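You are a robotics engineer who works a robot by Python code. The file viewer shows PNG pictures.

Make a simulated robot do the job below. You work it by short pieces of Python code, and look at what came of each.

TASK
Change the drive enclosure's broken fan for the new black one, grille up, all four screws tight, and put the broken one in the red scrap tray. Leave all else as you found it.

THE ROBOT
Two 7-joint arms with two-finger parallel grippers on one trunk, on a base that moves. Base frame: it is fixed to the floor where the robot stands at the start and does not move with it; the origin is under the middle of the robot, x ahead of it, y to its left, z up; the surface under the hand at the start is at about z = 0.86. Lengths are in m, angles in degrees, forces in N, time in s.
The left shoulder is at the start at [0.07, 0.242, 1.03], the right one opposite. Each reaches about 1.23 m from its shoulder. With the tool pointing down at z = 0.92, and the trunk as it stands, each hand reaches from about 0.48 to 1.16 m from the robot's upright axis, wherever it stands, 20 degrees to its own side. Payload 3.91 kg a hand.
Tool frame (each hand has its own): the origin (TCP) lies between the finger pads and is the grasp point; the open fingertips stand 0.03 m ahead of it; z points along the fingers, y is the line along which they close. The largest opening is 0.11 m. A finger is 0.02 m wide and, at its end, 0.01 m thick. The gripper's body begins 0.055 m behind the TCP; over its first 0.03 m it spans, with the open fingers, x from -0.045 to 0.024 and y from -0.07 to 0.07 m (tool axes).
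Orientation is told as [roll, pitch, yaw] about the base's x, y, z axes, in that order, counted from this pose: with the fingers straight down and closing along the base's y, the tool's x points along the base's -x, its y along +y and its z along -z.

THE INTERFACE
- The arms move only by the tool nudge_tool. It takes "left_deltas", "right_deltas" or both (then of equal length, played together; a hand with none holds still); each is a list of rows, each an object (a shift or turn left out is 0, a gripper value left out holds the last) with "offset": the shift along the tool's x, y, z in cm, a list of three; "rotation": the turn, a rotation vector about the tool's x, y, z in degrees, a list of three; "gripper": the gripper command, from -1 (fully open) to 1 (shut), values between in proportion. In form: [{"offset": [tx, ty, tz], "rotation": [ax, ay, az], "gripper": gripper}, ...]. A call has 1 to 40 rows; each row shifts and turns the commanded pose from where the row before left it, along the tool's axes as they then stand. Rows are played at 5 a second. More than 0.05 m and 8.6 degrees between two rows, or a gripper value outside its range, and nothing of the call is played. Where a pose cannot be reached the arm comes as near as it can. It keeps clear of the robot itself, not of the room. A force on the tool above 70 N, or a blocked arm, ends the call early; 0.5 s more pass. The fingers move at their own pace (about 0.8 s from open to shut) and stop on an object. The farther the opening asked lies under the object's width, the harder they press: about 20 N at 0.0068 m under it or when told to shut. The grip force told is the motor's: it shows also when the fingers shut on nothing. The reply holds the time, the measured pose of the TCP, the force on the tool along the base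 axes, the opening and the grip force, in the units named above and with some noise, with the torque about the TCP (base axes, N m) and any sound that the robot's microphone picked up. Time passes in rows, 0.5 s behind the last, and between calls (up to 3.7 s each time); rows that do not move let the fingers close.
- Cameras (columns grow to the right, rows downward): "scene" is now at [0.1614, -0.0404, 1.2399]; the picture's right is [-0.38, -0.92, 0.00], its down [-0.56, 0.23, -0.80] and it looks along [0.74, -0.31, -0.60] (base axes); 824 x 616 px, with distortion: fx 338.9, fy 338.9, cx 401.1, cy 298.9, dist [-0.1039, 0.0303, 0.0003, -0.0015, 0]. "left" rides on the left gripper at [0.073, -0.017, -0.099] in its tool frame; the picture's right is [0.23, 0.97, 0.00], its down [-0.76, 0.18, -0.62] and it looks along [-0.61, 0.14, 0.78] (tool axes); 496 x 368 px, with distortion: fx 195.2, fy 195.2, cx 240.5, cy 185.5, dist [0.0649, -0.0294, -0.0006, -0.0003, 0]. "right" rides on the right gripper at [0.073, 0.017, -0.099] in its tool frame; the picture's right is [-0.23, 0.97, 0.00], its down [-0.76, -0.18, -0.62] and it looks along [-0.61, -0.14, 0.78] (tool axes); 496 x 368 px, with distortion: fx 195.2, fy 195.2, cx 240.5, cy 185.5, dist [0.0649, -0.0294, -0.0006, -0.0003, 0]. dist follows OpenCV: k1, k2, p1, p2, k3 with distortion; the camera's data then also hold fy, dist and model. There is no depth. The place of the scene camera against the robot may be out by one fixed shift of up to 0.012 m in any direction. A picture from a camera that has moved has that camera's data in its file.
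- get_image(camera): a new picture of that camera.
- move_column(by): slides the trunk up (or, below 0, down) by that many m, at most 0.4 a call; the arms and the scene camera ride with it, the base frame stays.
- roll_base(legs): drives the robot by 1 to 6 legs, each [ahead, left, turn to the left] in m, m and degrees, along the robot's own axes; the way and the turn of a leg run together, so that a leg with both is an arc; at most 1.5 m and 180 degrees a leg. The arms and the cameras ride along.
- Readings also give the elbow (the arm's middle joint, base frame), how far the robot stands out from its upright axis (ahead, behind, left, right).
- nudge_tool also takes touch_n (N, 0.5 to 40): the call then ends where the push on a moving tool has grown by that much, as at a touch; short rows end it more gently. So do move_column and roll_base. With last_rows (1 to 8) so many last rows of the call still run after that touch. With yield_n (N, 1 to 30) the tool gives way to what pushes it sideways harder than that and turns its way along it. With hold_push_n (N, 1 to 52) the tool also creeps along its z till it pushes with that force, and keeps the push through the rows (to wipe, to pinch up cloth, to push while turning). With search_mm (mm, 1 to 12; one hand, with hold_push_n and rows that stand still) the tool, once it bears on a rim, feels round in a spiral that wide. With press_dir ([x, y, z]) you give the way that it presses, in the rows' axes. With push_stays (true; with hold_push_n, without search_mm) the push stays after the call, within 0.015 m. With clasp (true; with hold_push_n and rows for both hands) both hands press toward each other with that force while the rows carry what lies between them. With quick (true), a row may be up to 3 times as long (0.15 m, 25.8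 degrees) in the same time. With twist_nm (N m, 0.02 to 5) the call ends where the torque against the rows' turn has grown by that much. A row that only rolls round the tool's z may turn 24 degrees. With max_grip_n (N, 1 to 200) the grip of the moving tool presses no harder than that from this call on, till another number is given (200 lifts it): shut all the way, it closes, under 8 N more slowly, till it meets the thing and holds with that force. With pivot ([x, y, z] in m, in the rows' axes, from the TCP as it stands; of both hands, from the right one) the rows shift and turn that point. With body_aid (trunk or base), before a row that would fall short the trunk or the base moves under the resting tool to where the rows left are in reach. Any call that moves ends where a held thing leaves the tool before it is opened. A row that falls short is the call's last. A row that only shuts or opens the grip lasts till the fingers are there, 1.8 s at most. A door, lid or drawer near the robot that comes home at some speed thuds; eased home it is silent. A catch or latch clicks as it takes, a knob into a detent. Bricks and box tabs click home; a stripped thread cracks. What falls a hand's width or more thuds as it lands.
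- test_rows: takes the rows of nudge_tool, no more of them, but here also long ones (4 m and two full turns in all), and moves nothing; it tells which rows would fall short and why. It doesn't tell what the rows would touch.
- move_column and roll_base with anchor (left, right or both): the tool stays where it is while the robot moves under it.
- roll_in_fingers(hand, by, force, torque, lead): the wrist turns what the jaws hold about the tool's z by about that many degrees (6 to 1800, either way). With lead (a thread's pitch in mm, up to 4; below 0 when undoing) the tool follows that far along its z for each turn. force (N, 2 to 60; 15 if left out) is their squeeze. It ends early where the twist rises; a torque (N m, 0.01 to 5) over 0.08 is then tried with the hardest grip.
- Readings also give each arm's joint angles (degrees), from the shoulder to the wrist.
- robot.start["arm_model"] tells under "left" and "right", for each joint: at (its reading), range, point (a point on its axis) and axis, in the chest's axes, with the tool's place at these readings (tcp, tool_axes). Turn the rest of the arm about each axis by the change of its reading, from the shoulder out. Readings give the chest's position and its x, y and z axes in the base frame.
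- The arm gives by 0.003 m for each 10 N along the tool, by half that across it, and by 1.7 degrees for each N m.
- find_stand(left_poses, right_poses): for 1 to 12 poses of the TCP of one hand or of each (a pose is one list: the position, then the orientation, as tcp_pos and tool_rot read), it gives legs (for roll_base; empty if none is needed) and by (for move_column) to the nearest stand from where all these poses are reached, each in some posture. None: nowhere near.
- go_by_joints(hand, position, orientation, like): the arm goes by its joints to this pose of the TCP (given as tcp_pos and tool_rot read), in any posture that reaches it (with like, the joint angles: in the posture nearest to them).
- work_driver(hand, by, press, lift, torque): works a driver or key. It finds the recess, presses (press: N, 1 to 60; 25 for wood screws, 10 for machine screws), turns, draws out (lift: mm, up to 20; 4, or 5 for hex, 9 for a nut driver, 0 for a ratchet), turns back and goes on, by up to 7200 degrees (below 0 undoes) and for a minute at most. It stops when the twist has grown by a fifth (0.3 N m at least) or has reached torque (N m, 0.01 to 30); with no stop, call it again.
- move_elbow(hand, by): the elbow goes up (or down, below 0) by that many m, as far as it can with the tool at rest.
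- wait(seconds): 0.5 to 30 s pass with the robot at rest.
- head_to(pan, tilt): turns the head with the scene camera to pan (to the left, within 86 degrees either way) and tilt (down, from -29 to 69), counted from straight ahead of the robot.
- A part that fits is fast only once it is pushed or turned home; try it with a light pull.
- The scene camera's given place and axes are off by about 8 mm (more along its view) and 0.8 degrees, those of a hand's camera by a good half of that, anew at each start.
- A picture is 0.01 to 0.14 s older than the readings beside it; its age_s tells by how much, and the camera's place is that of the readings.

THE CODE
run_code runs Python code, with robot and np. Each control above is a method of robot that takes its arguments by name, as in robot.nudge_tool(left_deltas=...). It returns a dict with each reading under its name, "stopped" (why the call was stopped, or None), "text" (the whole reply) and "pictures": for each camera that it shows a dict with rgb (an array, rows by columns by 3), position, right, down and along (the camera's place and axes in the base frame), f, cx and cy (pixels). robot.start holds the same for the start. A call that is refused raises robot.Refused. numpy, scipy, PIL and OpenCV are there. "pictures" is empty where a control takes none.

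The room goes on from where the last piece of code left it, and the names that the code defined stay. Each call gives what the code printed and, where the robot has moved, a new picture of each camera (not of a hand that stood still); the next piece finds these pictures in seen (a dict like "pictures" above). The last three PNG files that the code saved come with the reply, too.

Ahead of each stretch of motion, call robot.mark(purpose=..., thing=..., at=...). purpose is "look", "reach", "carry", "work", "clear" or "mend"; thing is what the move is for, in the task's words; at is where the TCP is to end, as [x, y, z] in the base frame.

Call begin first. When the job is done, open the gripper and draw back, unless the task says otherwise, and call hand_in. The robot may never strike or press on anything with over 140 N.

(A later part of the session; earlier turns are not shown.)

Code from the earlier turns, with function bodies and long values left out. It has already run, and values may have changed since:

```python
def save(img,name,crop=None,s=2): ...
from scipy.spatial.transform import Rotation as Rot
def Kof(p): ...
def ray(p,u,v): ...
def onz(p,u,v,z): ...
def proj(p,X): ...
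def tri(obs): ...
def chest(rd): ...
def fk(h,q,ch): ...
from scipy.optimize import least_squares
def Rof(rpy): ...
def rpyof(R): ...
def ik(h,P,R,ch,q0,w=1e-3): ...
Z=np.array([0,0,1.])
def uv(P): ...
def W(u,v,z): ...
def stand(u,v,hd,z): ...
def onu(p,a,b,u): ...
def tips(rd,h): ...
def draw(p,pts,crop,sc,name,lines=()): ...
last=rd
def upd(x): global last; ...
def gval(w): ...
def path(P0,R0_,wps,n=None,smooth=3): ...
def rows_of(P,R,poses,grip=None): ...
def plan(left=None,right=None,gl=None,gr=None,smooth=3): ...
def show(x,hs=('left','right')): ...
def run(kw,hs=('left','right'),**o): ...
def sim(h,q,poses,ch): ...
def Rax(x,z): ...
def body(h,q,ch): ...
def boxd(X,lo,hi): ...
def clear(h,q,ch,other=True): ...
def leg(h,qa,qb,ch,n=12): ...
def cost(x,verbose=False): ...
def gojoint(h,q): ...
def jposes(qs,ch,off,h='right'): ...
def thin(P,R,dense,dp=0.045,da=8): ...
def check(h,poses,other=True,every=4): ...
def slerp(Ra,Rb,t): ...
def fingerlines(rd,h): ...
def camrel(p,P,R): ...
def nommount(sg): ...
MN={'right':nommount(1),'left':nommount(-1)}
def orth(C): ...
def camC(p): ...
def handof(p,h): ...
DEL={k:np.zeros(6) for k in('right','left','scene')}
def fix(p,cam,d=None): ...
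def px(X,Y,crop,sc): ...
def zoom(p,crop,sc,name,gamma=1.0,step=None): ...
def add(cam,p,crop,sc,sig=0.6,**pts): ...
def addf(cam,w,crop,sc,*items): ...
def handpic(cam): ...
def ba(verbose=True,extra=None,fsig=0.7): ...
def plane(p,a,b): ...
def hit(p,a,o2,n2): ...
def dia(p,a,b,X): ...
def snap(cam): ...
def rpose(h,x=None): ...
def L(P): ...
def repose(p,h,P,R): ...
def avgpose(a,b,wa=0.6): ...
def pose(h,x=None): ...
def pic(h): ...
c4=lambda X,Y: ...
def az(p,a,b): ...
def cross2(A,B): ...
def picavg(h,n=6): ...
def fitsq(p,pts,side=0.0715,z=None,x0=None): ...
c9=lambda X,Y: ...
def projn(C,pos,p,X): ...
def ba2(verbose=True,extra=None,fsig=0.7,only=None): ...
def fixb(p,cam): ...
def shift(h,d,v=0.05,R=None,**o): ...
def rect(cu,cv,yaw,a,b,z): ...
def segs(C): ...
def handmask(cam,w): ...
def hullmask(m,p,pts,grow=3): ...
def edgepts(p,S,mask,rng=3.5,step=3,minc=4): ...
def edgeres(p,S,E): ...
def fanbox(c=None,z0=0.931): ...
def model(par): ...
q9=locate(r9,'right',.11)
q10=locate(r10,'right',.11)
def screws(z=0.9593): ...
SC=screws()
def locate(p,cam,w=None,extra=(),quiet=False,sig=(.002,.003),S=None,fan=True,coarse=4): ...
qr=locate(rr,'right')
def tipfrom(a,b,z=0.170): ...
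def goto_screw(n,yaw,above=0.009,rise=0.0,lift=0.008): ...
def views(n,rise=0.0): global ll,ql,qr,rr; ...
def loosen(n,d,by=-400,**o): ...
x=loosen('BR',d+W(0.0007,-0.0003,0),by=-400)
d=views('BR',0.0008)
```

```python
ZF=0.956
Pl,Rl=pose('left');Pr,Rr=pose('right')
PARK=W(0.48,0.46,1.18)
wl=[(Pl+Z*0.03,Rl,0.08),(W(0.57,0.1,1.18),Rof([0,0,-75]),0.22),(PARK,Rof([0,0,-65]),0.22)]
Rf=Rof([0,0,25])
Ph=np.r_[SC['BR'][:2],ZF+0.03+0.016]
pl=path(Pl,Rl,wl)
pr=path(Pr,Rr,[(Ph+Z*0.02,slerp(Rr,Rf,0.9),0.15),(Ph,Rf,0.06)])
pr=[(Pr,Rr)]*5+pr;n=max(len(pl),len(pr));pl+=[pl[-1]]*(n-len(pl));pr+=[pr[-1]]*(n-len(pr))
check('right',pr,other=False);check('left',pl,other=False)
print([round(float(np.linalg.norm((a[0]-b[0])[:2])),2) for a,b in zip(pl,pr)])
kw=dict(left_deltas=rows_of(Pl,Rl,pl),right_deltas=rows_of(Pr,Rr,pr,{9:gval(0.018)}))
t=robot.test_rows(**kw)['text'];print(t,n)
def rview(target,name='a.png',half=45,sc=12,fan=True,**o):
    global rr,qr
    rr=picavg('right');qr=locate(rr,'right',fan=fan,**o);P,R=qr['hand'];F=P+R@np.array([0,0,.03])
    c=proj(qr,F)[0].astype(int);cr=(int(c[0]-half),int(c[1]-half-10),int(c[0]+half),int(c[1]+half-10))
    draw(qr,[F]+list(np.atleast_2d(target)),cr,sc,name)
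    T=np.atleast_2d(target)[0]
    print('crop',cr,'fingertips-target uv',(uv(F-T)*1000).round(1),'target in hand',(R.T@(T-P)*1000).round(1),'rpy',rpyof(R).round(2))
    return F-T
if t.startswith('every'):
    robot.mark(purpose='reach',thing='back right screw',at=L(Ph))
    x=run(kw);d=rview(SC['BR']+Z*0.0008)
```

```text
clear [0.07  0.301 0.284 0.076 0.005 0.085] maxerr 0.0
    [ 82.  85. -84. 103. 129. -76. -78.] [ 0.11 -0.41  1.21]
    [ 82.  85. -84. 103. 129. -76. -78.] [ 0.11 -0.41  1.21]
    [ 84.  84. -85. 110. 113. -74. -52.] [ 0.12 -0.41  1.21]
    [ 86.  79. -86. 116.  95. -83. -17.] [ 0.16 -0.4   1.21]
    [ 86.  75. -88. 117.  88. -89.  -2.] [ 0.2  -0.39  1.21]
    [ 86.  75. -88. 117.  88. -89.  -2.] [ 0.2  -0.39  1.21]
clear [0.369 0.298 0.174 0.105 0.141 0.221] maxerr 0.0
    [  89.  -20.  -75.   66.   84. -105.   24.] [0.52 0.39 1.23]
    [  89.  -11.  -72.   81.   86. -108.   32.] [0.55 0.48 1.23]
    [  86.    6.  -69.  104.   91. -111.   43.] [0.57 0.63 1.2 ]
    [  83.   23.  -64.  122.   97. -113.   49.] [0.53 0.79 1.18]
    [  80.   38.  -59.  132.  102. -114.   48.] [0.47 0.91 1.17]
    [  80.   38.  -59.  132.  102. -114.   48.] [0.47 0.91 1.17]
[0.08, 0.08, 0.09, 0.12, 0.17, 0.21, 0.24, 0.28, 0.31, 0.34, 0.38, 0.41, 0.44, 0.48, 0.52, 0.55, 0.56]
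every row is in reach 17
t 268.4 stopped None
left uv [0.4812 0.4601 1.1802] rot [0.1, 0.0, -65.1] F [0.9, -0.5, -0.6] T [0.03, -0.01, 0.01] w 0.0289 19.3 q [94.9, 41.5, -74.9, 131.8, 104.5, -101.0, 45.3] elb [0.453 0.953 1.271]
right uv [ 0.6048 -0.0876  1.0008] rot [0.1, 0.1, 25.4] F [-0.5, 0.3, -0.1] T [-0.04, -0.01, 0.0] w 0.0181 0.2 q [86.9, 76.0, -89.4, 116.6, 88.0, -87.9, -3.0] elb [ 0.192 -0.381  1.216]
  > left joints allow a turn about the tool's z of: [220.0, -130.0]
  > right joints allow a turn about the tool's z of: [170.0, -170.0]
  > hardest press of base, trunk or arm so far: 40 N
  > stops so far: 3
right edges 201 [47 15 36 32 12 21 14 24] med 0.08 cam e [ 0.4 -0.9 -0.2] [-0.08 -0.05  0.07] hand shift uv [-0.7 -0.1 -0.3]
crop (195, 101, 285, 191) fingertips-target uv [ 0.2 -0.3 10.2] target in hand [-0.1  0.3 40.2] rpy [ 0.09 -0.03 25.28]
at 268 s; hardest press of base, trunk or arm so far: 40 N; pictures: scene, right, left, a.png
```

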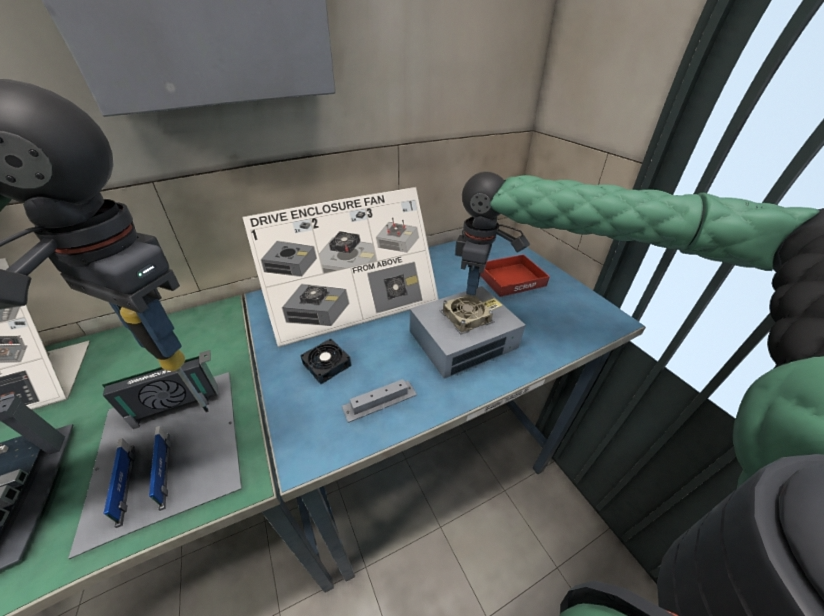

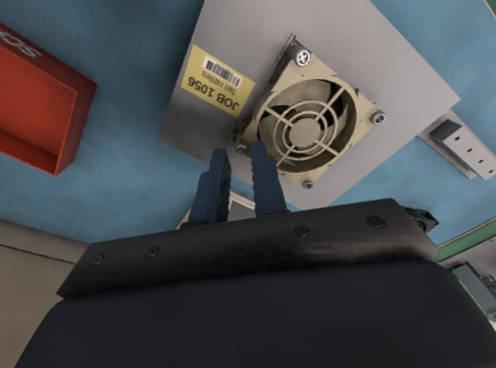

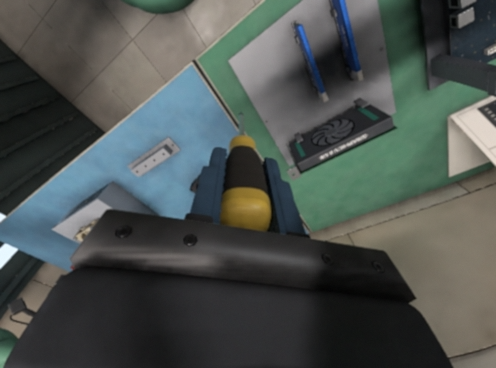

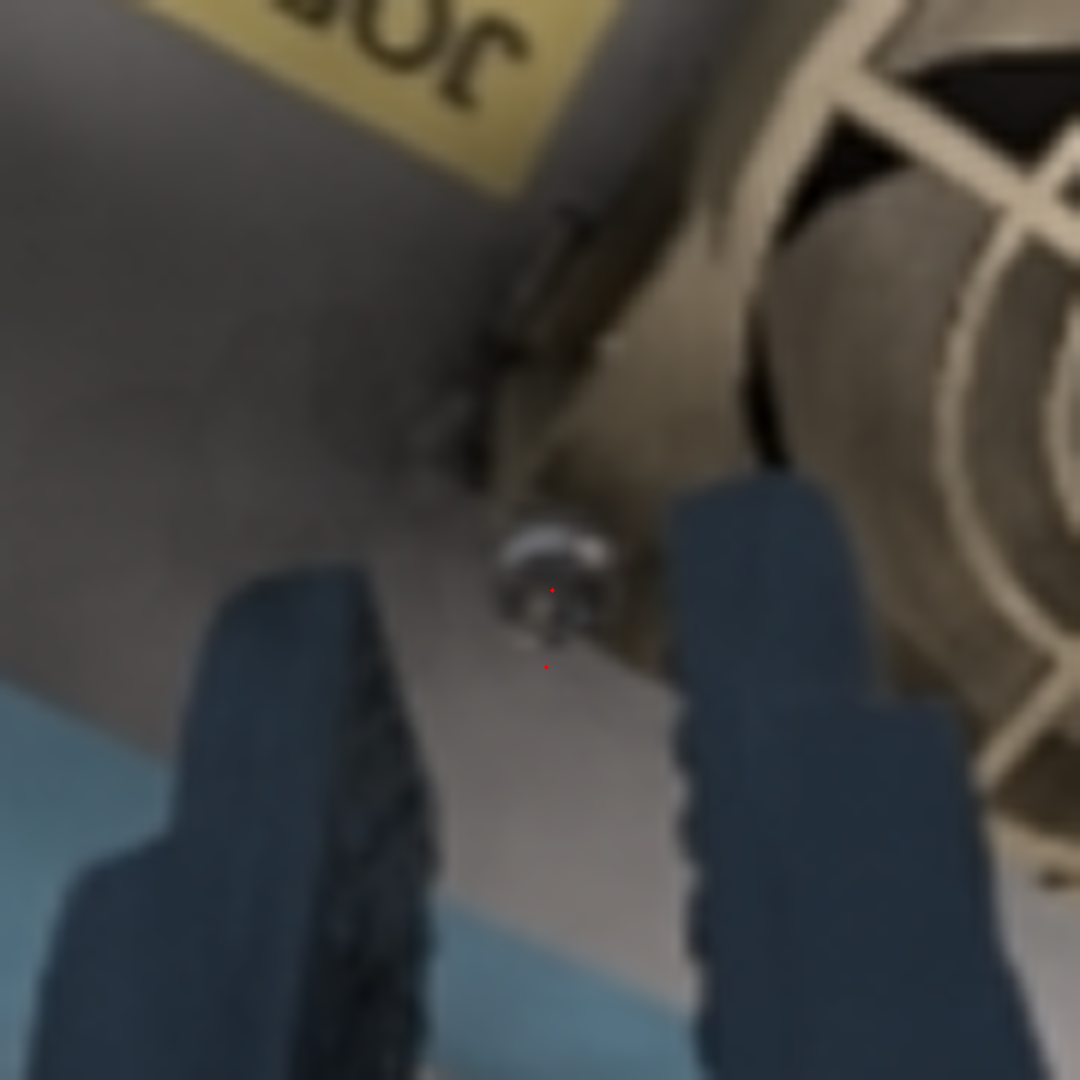

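```python
P,R=qr['hand'];z_before=rpose('right')[0][2]
dd=R.T@np.r_[-d[:2],0]*100
rows=[{'offset':[float(dd[0]),float(dd[1]),0.4]},{'offset':[0,0,0.4]},{'offset':[0,0,0.25]},{'offset':[0,0,0.12]}]+[{'offset':[0,0,0.06]}]*10+[{'offset':[0,0,-0.08]}]
robot.mark(purpose='reach',thing='back right screw',at=L(np.r_[SC['BR'][:2],ZF+0.0308]))
x=run(dict(right_deltas=rows),('right',),touch_n=2,last_rows=1)
print('went down',z_before-rpose('right')[0][2]);d=rview(SC['BR']+Z*0.0008)
```

```text
t 270.5 stopped None
right uv [ 0.6049 -0.0859  0.99  ] rot [0.2, 0.1, 25.4] F [-1.0, -1.5, -1.1] T [0.03, 0.01, -0.01] w 0.0181 0.0 q [86.0, 75.9, -89.7, 116.5, 87.3, -87.0, -3.0] elb [ 0.19  -0.378  1.212]
  > right joints allow a turn about the tool's z of: [170.0, -170.0]
  > a touch in row 6; it went on from row 15
  > hardest press of base, trunk or arm so far: 40 N
  > stops so far: 3
went down 0.01079999999999992
right edges 194 [40 15 35 32 13 22 15 22] med 0.09 cam e [ 0.2 -1.1 -0.4] [-0.02 -0.06  0.02] hand shift uv [-0.9 -0.4 -0.3]
crop (195, 101, 285, 191) fingertips-target uv [-0.3  0.5 -0.8] target in hand [ 0.1 -0.6 29.2] rpy [ 0.13  0.03 25.29]
at 271 s; hardest press of base, trunk or arm so far: 40 N; pictures: scene, right, a.png
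```

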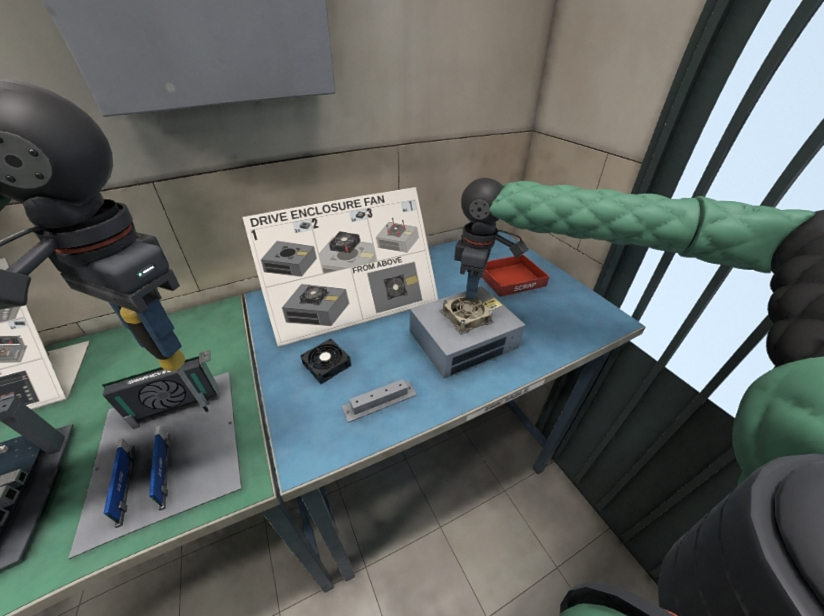

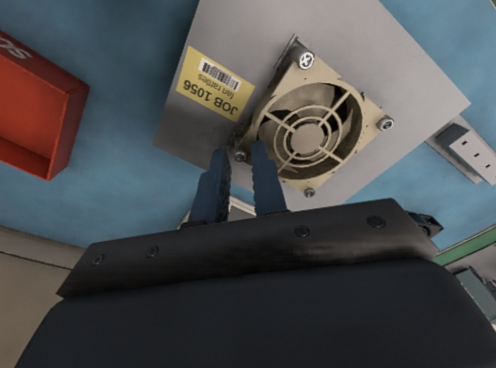

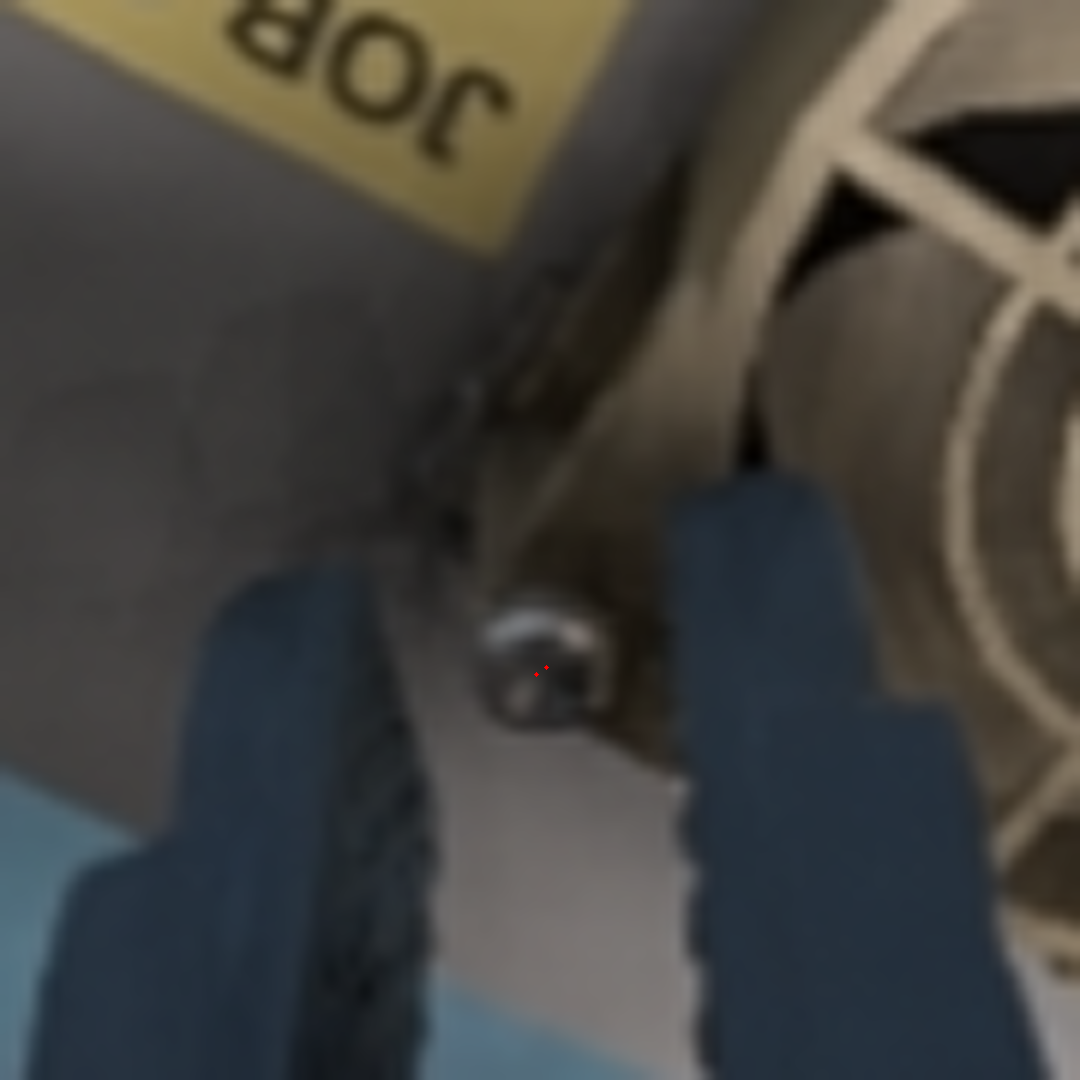

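```python
rows=[{'offset':[0,-0.04,0.1]},{'offset':[0,0,0.1]},{},{},{}]
x=run(dict(right_deltas=rows),('right',));print([l_ for l_ in x['text'].split('\n') if 'force' in l_]);d=rview(SC['BR']+Z*0.0008)
```

```text
t 271.6 stopped None
right uv [ 0.6052 -0.0861  0.9898] rot [0.3, 0.1, 25.3] F [0.7, 1.4, 4.7] T [0.07, 0.05, -0.01] w 0.0182 0.0 q [85.9, 75.9, -89.6, 116.4, 87.4, -86.9, -3.1] elb [ 0.193 -0.378  1.214]
  > right joints allow a turn about the tool's z of: [170.0, -170.0]
  > hardest press of base, trunk or arm so far: 40 N
  > stops so far: 3
['left_ft_force: [0.8, 0.0, -0.5]', 'left_mean force: [0.25, -0.04, -0.67]', 'left_grip_force: 19.1', 'right_ft_force: [0.7, 1.4, 4.7]', 'right_mean force: [-0.2, 1.02, 4.23]', 'right_grip_force: 0.0']
right edges 195 [40 15 35 32 13 22 15 23] med 0.09 cam e [ 0.1 -1.  -0.3] [-0.04 -0.02 -0.03] hand shift uv [-0.8 -0.4 -0.3]
crop (195, 101, 285, 191) fingertips-target uv [ 0.   0.3 -1. ] target in hand [ 0.2 -0.2 29. ] rpy [ 0.23 -0.01 25.29]
at 272 s; hardest press of base, trunk or arm so far: 40 N; pictures: scene, a.png
```

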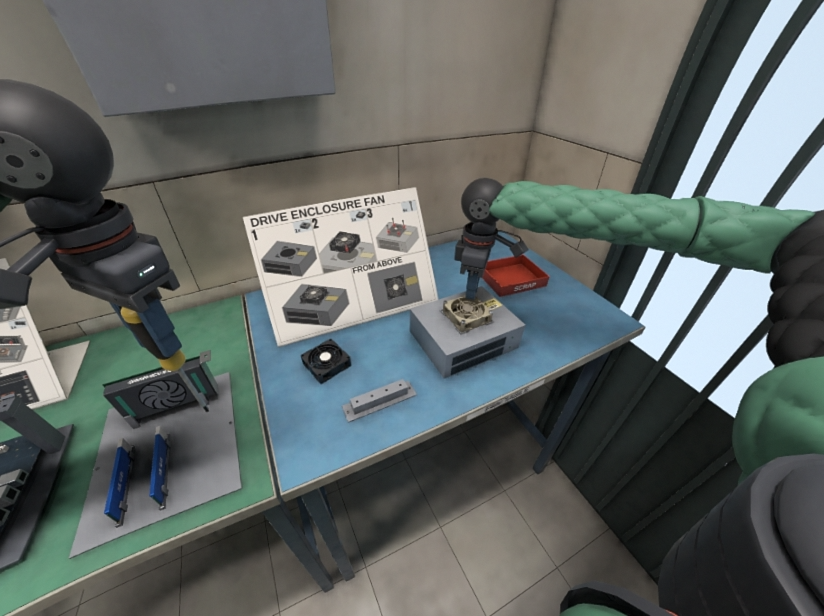

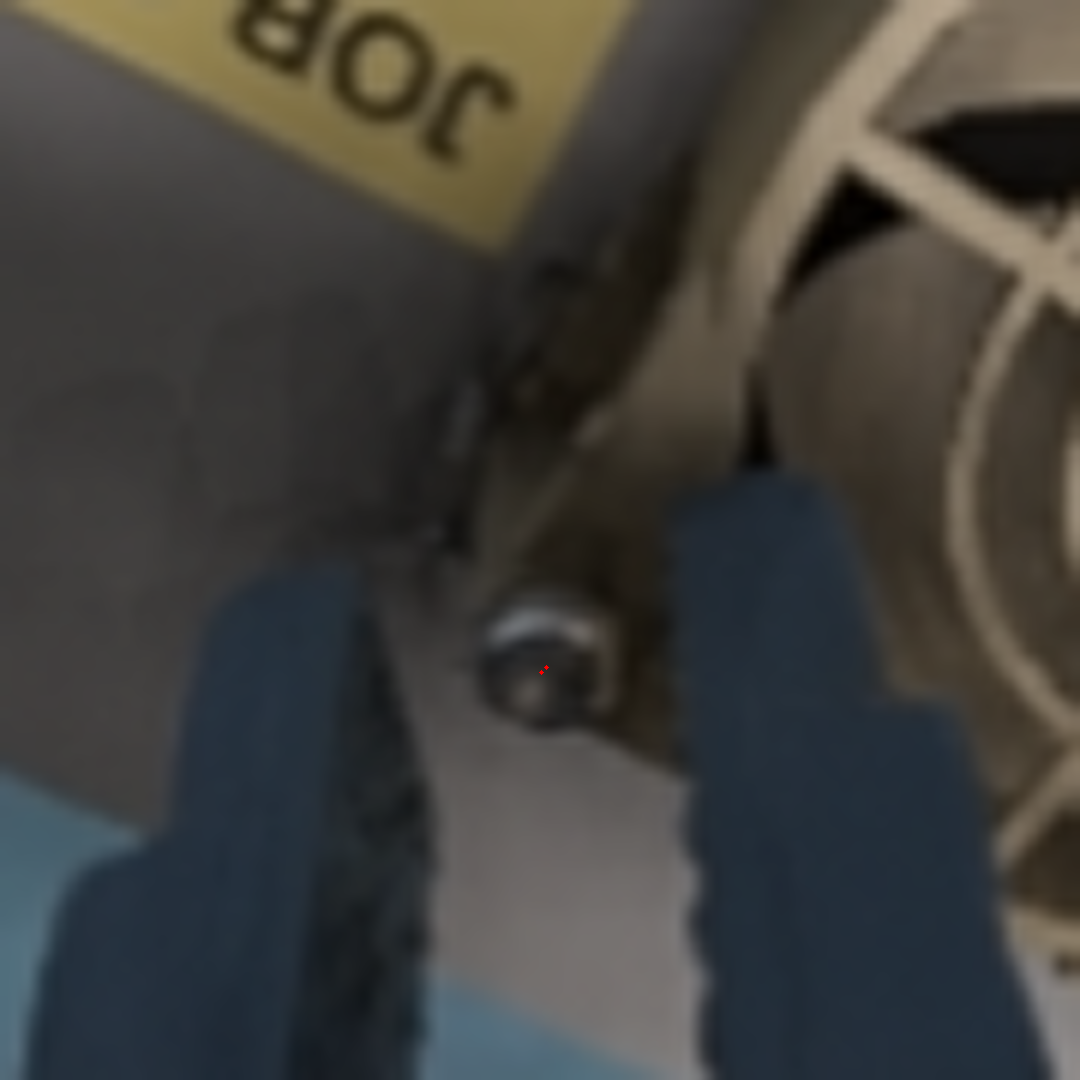

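```python
qT=qr;rT=rr
zoom(q10,(200,110,300,180),14,'a.png',0.8)
zoom(qT,(250,80,370,190),12,'b.png',0.8)
zoom(rT,(200,130,290,220),12,'c.png',0.5)
```

```text
at 272 s; hardest press of base, trunk or arm so far: 40 N; pictures: a.png, b.png, c.png
```

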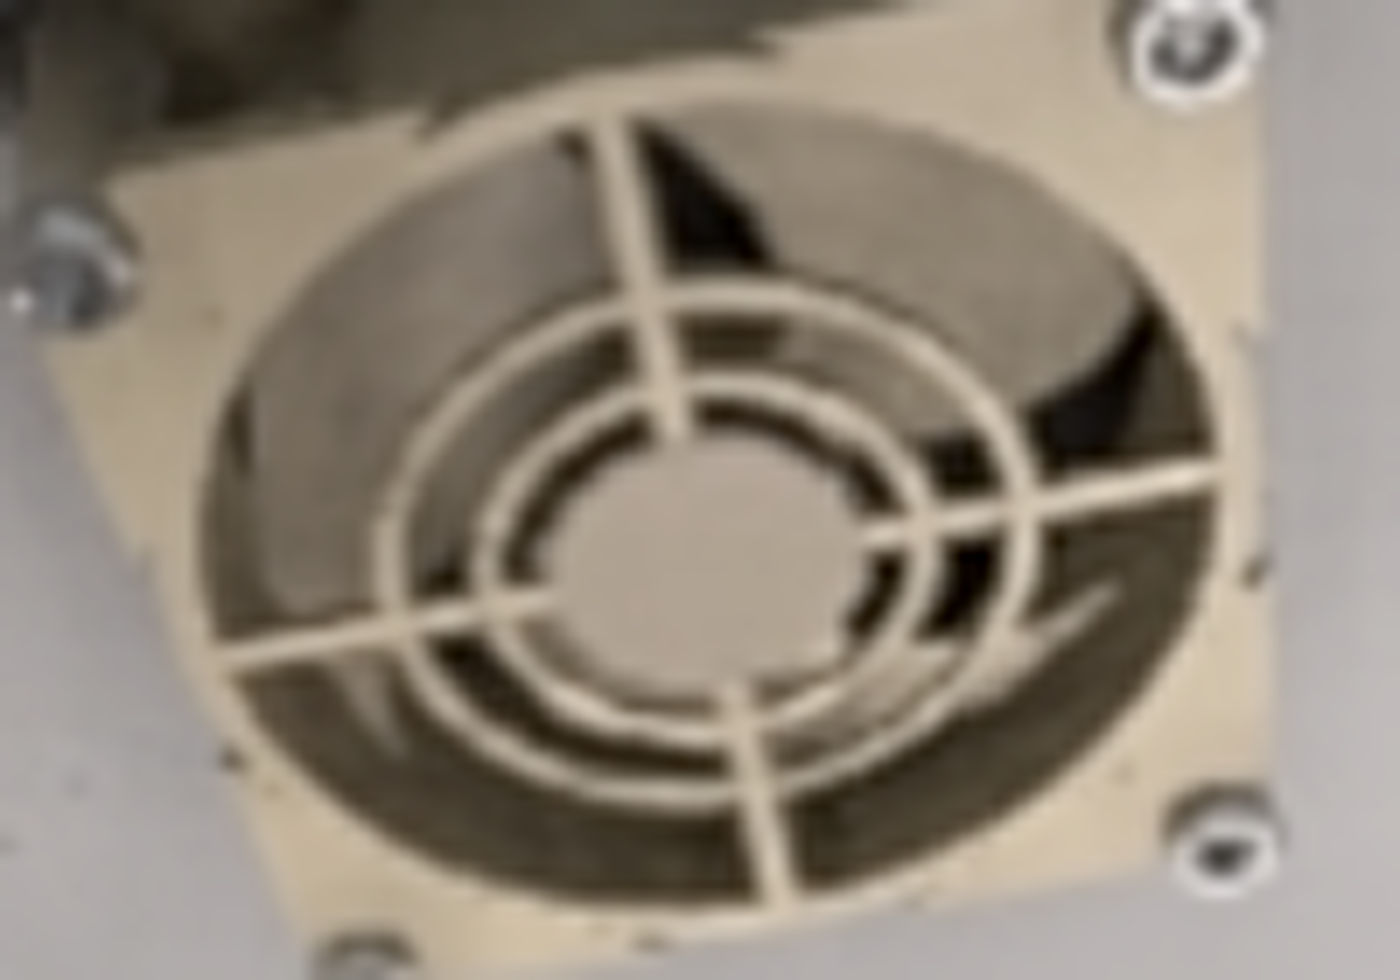

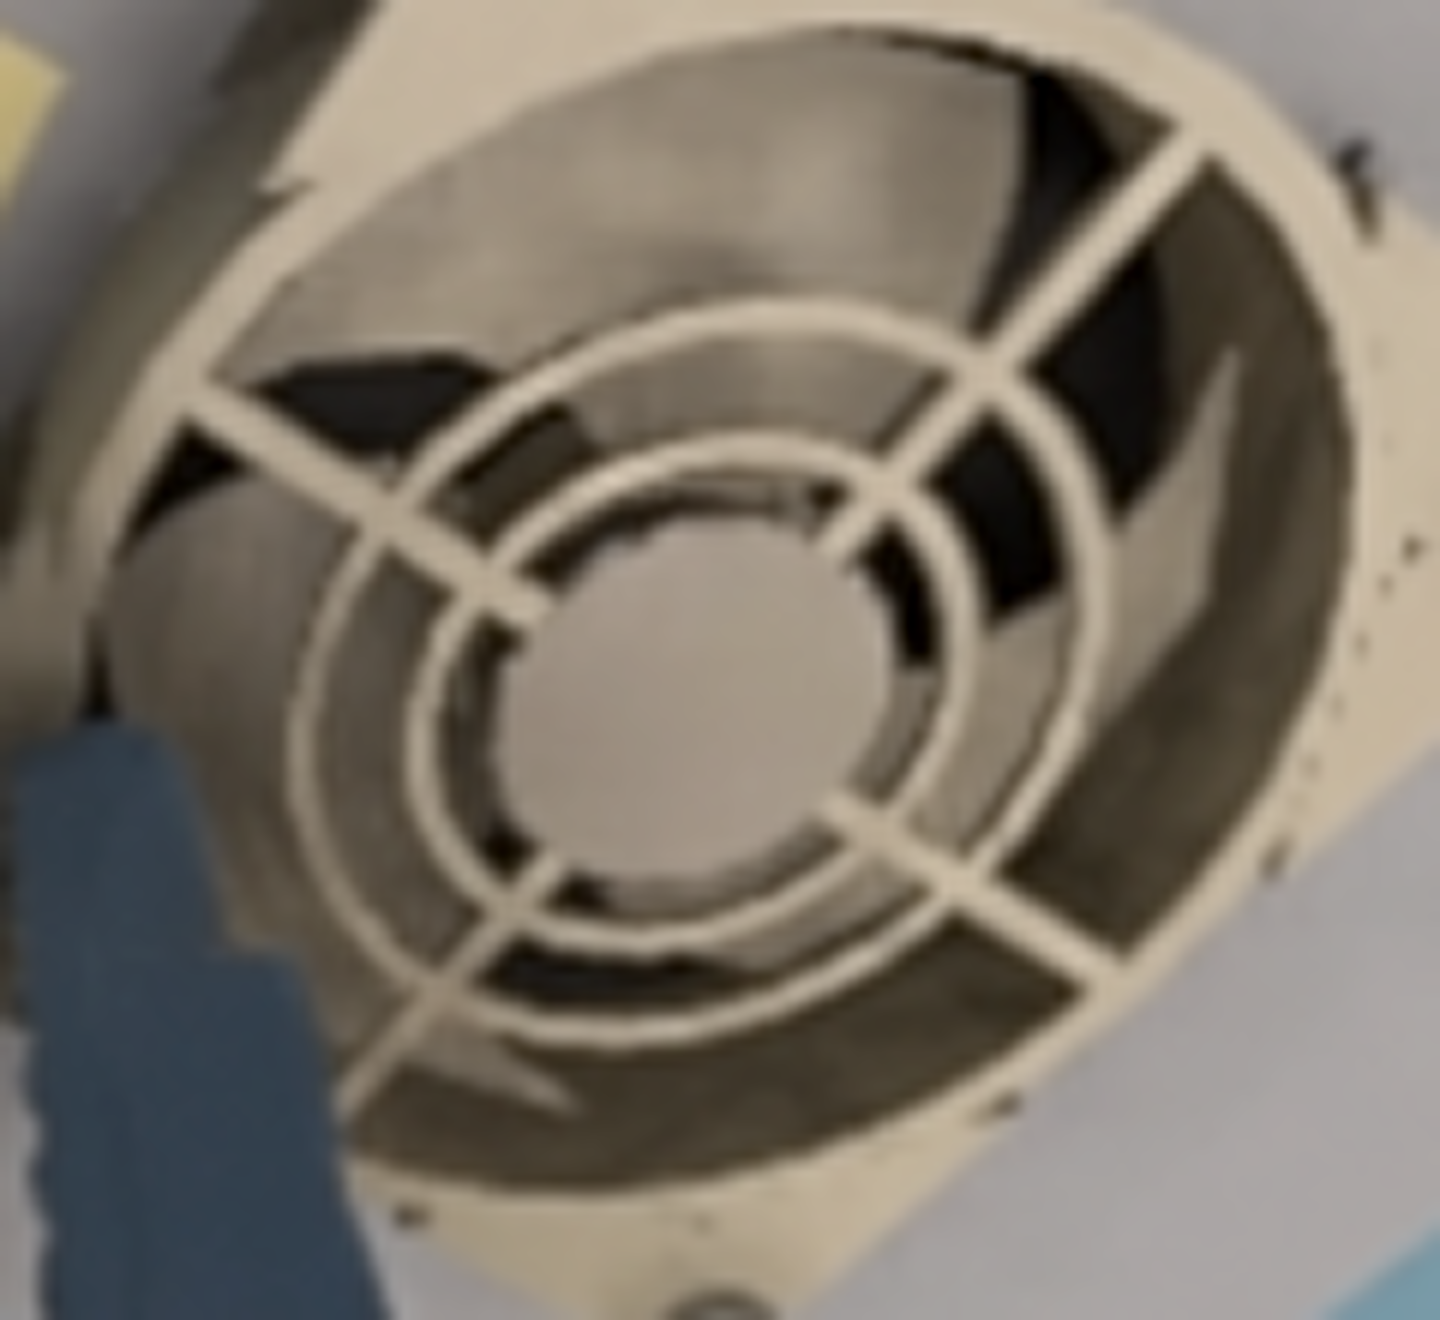

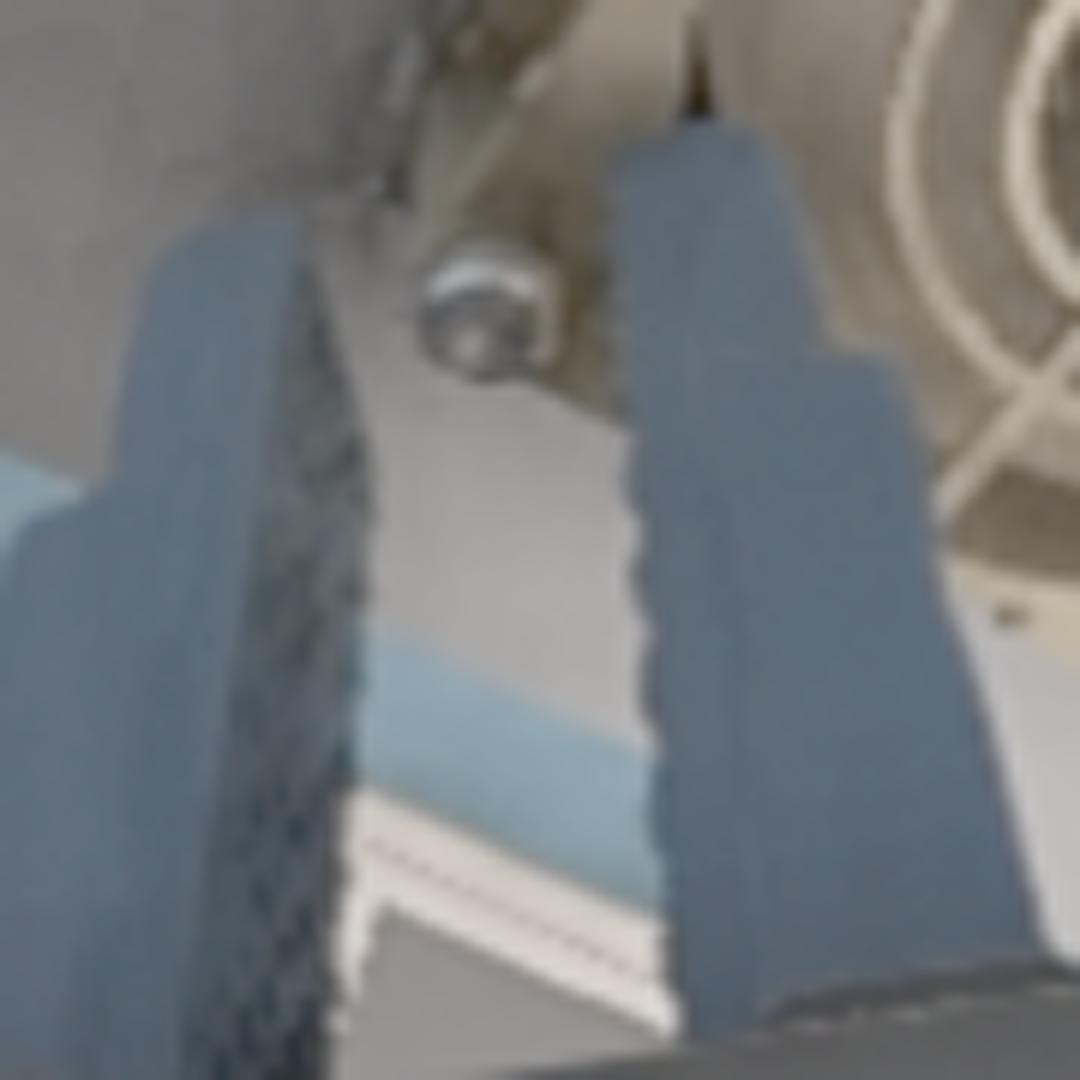

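```python
G=dict(R=[(648,305),(392,520),(672,585)],F=[(1025,508),(988,375),(1010,798)],L=[(762,785),(957,885),(790,1075)],B=[(402,625),(437,992),(470,908)])
for n,(a,b,c) in G.items():
    X,e=tri([(q10,*px(*a,(200,110),14)),(qT,*px(*b,(250,80),12)),(q9,*px(*c,(175,70),11))]);print(n,uv(X),np.round(e,4))
FOr=[(0.1101,(120,100),6,[(-1,1,287,355),(-1,-1,347,477),(1,1,1175,168),(1,-1,1173,317)]),(0.0549,(160,0),6,[(-1,1,250,916),(-1,-1,297,1037),(1,1,697,821)]),(0.0182,(200,130),12,[(-1,1,294,216),(-1,-1,378,480),(1,1,608,156)])]
DEL0={k:v.copy() for k,v in DEL.items()}
def fres(x):
    p=fix(handpic('right'),'right',x[:6]);out=[]
    for w,cr_,sc_,its in FOr:
        for sg,sx,X,Y in its: out.append((proj(p,[sx*x[7],sg*(w+x[6])/2,0.03])[0]-px(X,Y,cr_,sc_))/0.4)
    C=camC(qT)@Rot.from_rotvec(x[3:6]).as_matrix().T;R=C@MN['right'][1].T;P=qT['position']-C@x[:3]-R@MN['right'][0]
    return np.r_[np.ravel(out),((P+R@[0,0,.03])[2]-0.956)/0.0005,(x[3:6]-DEL0['right'][3:])/0.002,x[:3]/0.005,x[6]/0.002,(x[7]-.01)/.001]
o=least_squares(fres,np.r_[DEL0['right'],0,0.01],x_scale=1e-3);print((o.x[:3]*1000).round(1),np.degrees(o.x[3:6]).round(2),o.x[6:],o.fun.round(1))
print('mount',MN['right'][0]+MN['right'][1]@o.x[:3],'before',MN['right'][0]+MN['right'][1]@DEL0['right'][:3])
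```

```text
R [ 0.5684 -0.0738  0.9553] [0.0001 0.0002 0.0003]
F [ 0.5456 -0.0505  0.9554] [0.     0.0001 0.0001]
L [ 0.5687 -0.0284  0.9561] [0.0003 0.0002 0.0001]
B [ 0.5919 -0.0509  0.9553] [0.0002 0.0002 0.0003]
[ 0.6  1.  -4.1] [-0.11 -0.08 -0.24] [0.002  0.0099] [-0.4  0.8  1.5 -0.6 -0.1  0.9 -0.1  0.2 -0.8 -0.   0.6  1.3 -0.6  0.4  0.1 -0.2 -0.7 -1.7  0.7 -1.5  0.9  0.1  0.1 -0.   0.1  0.2 -0.8  1.  -0.1]
mount [ 0.0746  0.018  -0.1028] before [ 0.0732  0.0178 -0.1001]
at 272 s; hardest press of base, trunk or arm so far: 40 N; pictures: none, as the robot has not moved
```

```python
DEL['right']=o.x[:6].copy()
def rview(target,name='a.png',half=45,sc=12,fan=True,gam=0.7,**o):
    global rr,qr
    rr=picavg('right');qr=locate(rr,'right',fan=fan,sig=(.004,.003),**o);P,R=qr['hand'];F=P+R@np.array([0,0,.03])
    c=proj(qr,F)[0].astype(int);cr=(int(c[0]-half),int(c[1]-half-10),int(c[0]+half),int(c[1]+half-10))
    q=dict(qr);q['rgb']=(255*(q['rgb']/255.)**gam).astype(np.uint8)
    draw(q,[F]+list(np.atleast_2d(target)),cr,sc,name)
    T=np.atleast_2d(target)[0]
    print('crop',cr,'fingertips z',F[2].round(4),'fingertips-target uv',(uv(F-T)*1000).round(1),'target in hand',(R.T@(T-P)*1000).round(1),'rpy',rpyof(R).round(2))
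    return F-T
d=rview(SC['BR']+Z*0.0008)
P,R=qr['hand'];dd=R.T@np.r_[-d[:2],0]*100
robot.mark(purpose='work',thing='back right screw (spin out)',at=L(rpose('right')[0]+Z*0.004))
x=run(dict(right_deltas=[{'offset':[0,0,-0.19]},{'offset':[float(dd[0]),float(dd[1]),0],'gripper':gval(0.014)}]),('right',))
d=rview(SC['BR']+Z*0.0008)
```

```text
right edges 197 [40 16 35 32 13 22 15 24] med 0.09 cam e [ 0.2 -1.6  2.7] [-0.05 -0.03 -0.03] hand shift uv [ 0.4  0.4 -3. ]
crop (195, 101, 285, 191) fingertips z 0.9565 fingertips-target uv [ 1.3  1.2 -3.6] target in hand [ 1.7  0.  26.4] rpy [ 0.22 -0.02 25.28]
t 272.6 stopped None
right uv [ 0.6025 -0.0869  0.9897] rot [0.3, 0.0, 24.9] F [0.1, -0.6, -0.5] T [-0.02, 0.01, -0.01] w 0.014 0.1 q [85.8, 76.1, -89.5, 116.5, 87.5, -87.0, -2.7] elb [ 0.191 -0.379  1.212]
  > right joints allow a turn about the tool's z of: [170.0, -170.0]
  > hardest press of base, trunk or arm so far: 40 N
  > stops so far: 3
right edges 195 [40 13 38 33 13 22 15 21] med 0.08 cam e [-0.5 -1.1  3.2] [ 0.   -0.07  0.03] hand shift uv [ 1.3 -0.  -3.2]
crop (195, 101, 285, 191) fingertips z 0.9568 fingertips-target uv [-0.2  0.  -3.3] target in hand [-0.1 -0.2 26.7] rpy [ 0.3  -0.03 24.79]
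at 273 s; hardest press of base, trunk or arm so far: 40 N; pictures: scene, right, a.png
```

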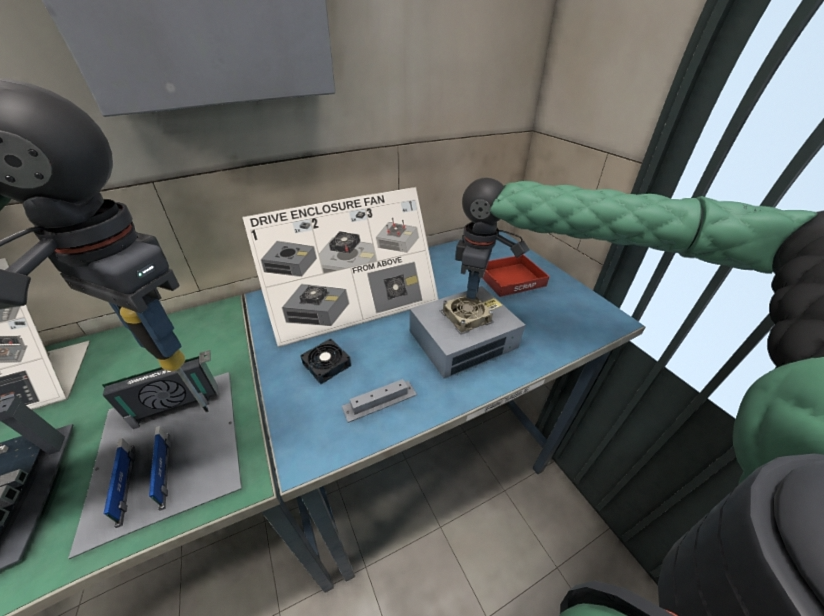

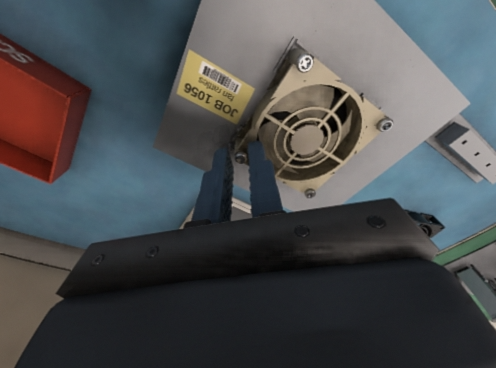

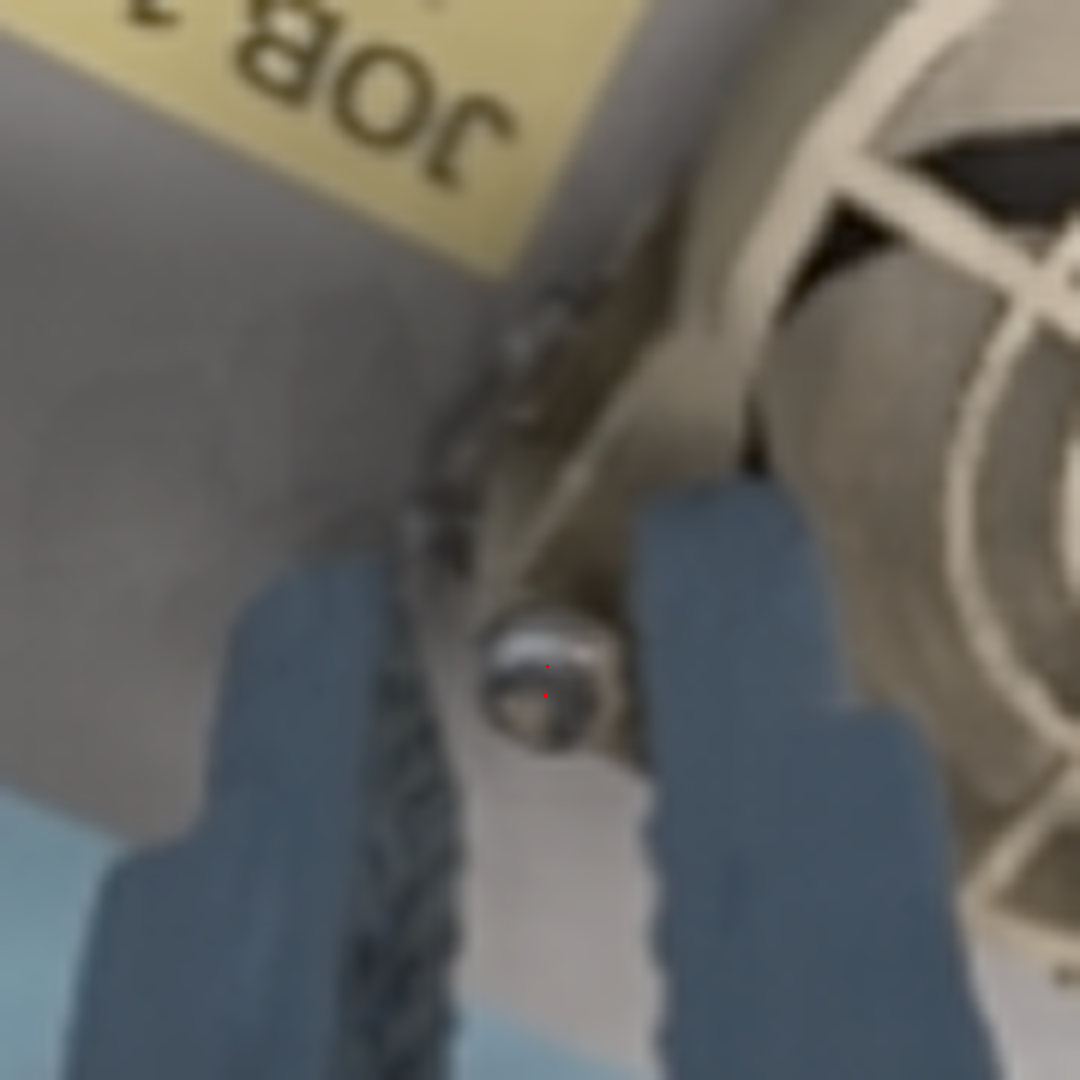

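```python
z0=rpose('right')[0][2]
x=upd(robot.roll_in_fingers(hand='right',by=-1800,force=15,lead=-0.7));show(x,('right',));print('rose',rpose('right')[0][2]-z0)
d=rview(SC['BR']+Z*0.0043)
```

```text
t 339.5 stopped None
right uv [ 0.6034 -0.0876  0.9938] rot [-0.6, -0.2, 175.6] F [-0.6, -0.3, -0.6] T [-0.03, -0.01, 0.02] w 0.016 0.1 q [48.6, 71.5, -45.5, 116.4, 81.3, -99.1, -154.8] elb [ 0.187 -0.37   1.114]
  > hardest press of base, trunk or arm so far: 40 N
  > stops so far: 3
  > fingers rolled: -1050.0
  > strokes: 7
rose 0.0040999999999999925
right edges 161 [54 59 27  0  0  9  8  4] med 0.09 cam e [-0.4 -3.6  3. ] [-0.02 -0.02  0.03] hand shift uv [ 0.8  0.5 -4.6]
crop (195, 101, 285, 191) fingertips z 0.9595 fingertips-target uv [ 0.2  0.5 -4.1] target in hand [-0.3  0.4 25.9] rpy [ -0.59  -0.27 175.6 ]
at 339 s; hardest press of base, trunk or arm so far: 40 N; pictures: scene, right, a.png
```

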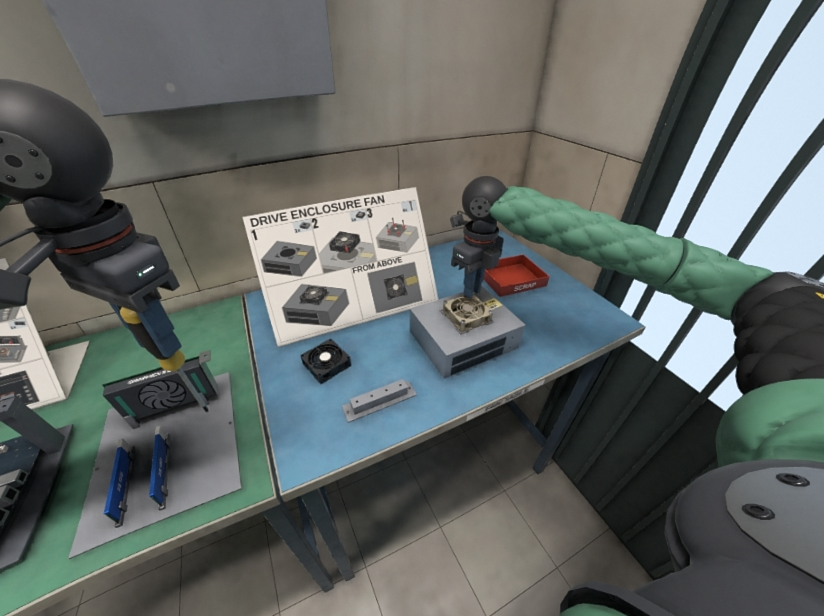

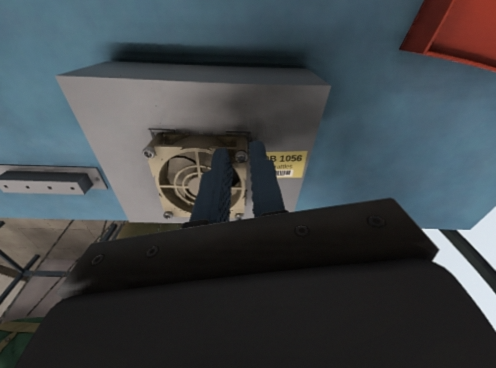

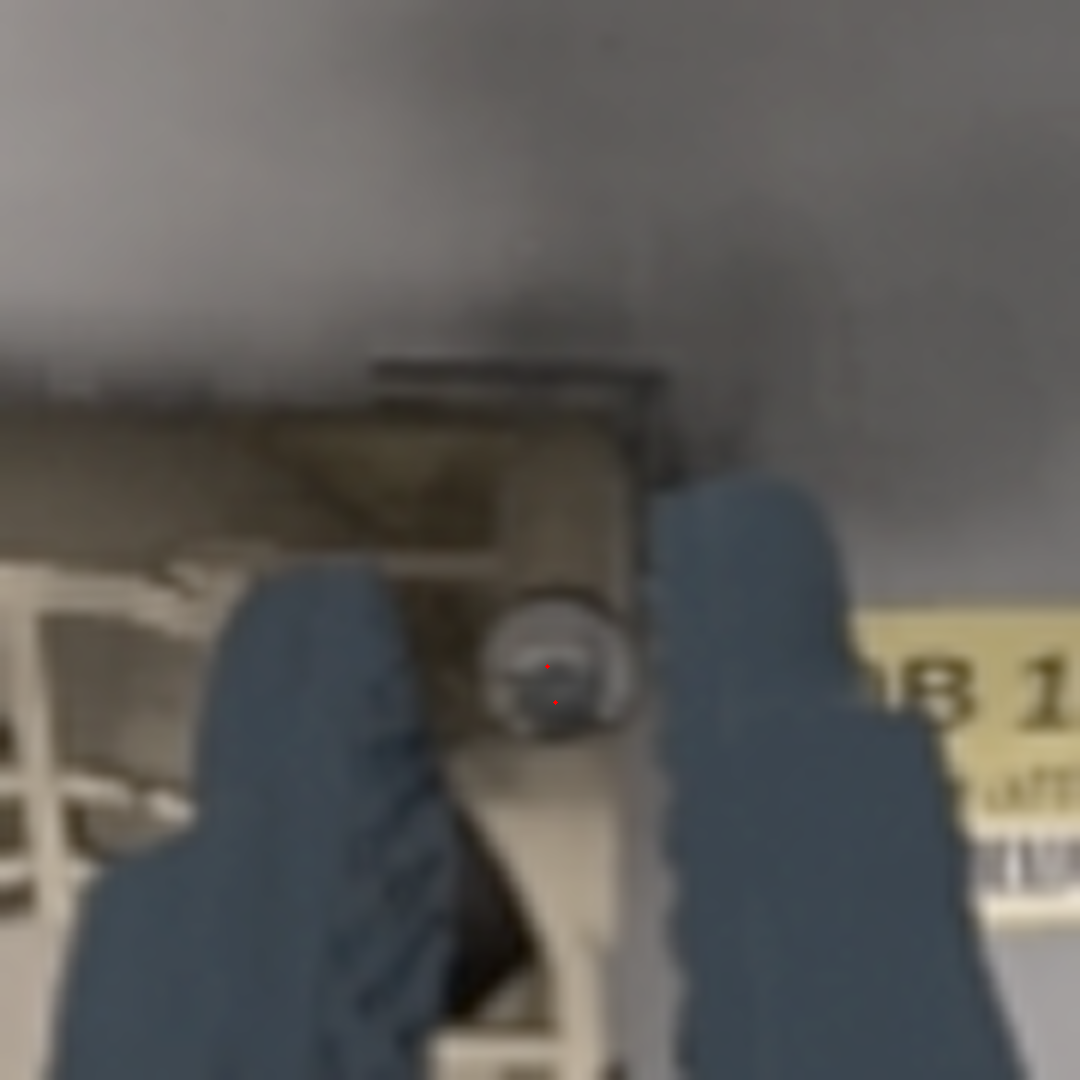

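```python
def rollrows(deg,step=24):
    # deg>0: clockwise seen from above (tightens); eased at both ends
    n=int(np.ceil(abs(deg)/step+1));w=np.ones(n);w[0]=w[-1]=0.5
    return [{'rotation':[0,0,float(a)]} for a in w/w.sum()*deg]
def meanF(x,h='right'): return np.array(x.get(h+'_mean force',x[h+'_ft_force']))
def brief(x,h='right'):
    print(x['t'],x['stopped'],'uv',uv(x[h+'_tcp_pos']),x[h+'_tool_rot'],'F',meanF(x,h),'T',x[h+'_torque'],'w',x[h+'_grip_width'],x[h+'_grip_force'],'q7',x[h+'_joint angles'][6],'elb',uv(x[h+'_elbow']).round(2),[l_ for l_ in x['text'].split('\n') if not l_.startswith(('t:','left','right','trunk','robot x','stands','chest','head pan','hardest','stops so'))])
def out_stroke(back,sink,deg=240,pull=0.16):
    rows=[]
    if back: rows+=[{'gripper':gval(0.014)}] if last['right_grip_width']<0.011 else []
    if sink: rows+=[{'offset':[0,0,sink]}]
    if back: rows+=rollrows(back)
    rows+=[{'gripper':1}]+rollrows(-deg)+[{'offset':[0,0,-pull]},{},{},{}]
    x=upd(robot.nudge_tool(right_deltas=rows));brief(x);return x
x=out_stroke(270,0.15);tot=400+1050+240
d=rview(SC['BR']+Z*(tot/360*0.0007))
```

```text
346.1 None uv [ 0.6045 -0.0872  0.9925] [-0.5, -0.3, 146.0] F [-1.8  -1.64 -0.2 ] T [-0.05, 0.07, 0.02] w 0.0084 19.9 q7 -125.3 elb [ 0.19 -0.37  1.11] []
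right edges 171 [26 51 55  0  0 18 10 11] med 0.04 cam e [-0.2 -1.6  2.7] [-0.03 -0.01  0.02] hand shift uv [-0.4  0.5 -3.1]
crop (195, 101, 285, 191) fingertips z 0.959 fingertips-target uv [ 0.5  0.5 -3.5] target in hand [-0.4  0.6 26.5] rpy [ -0.51  -0.34 145.98]
at 346 s; hardest press of base, trunk or arm so far: 40 N; pictures: scene, right, a.png
```

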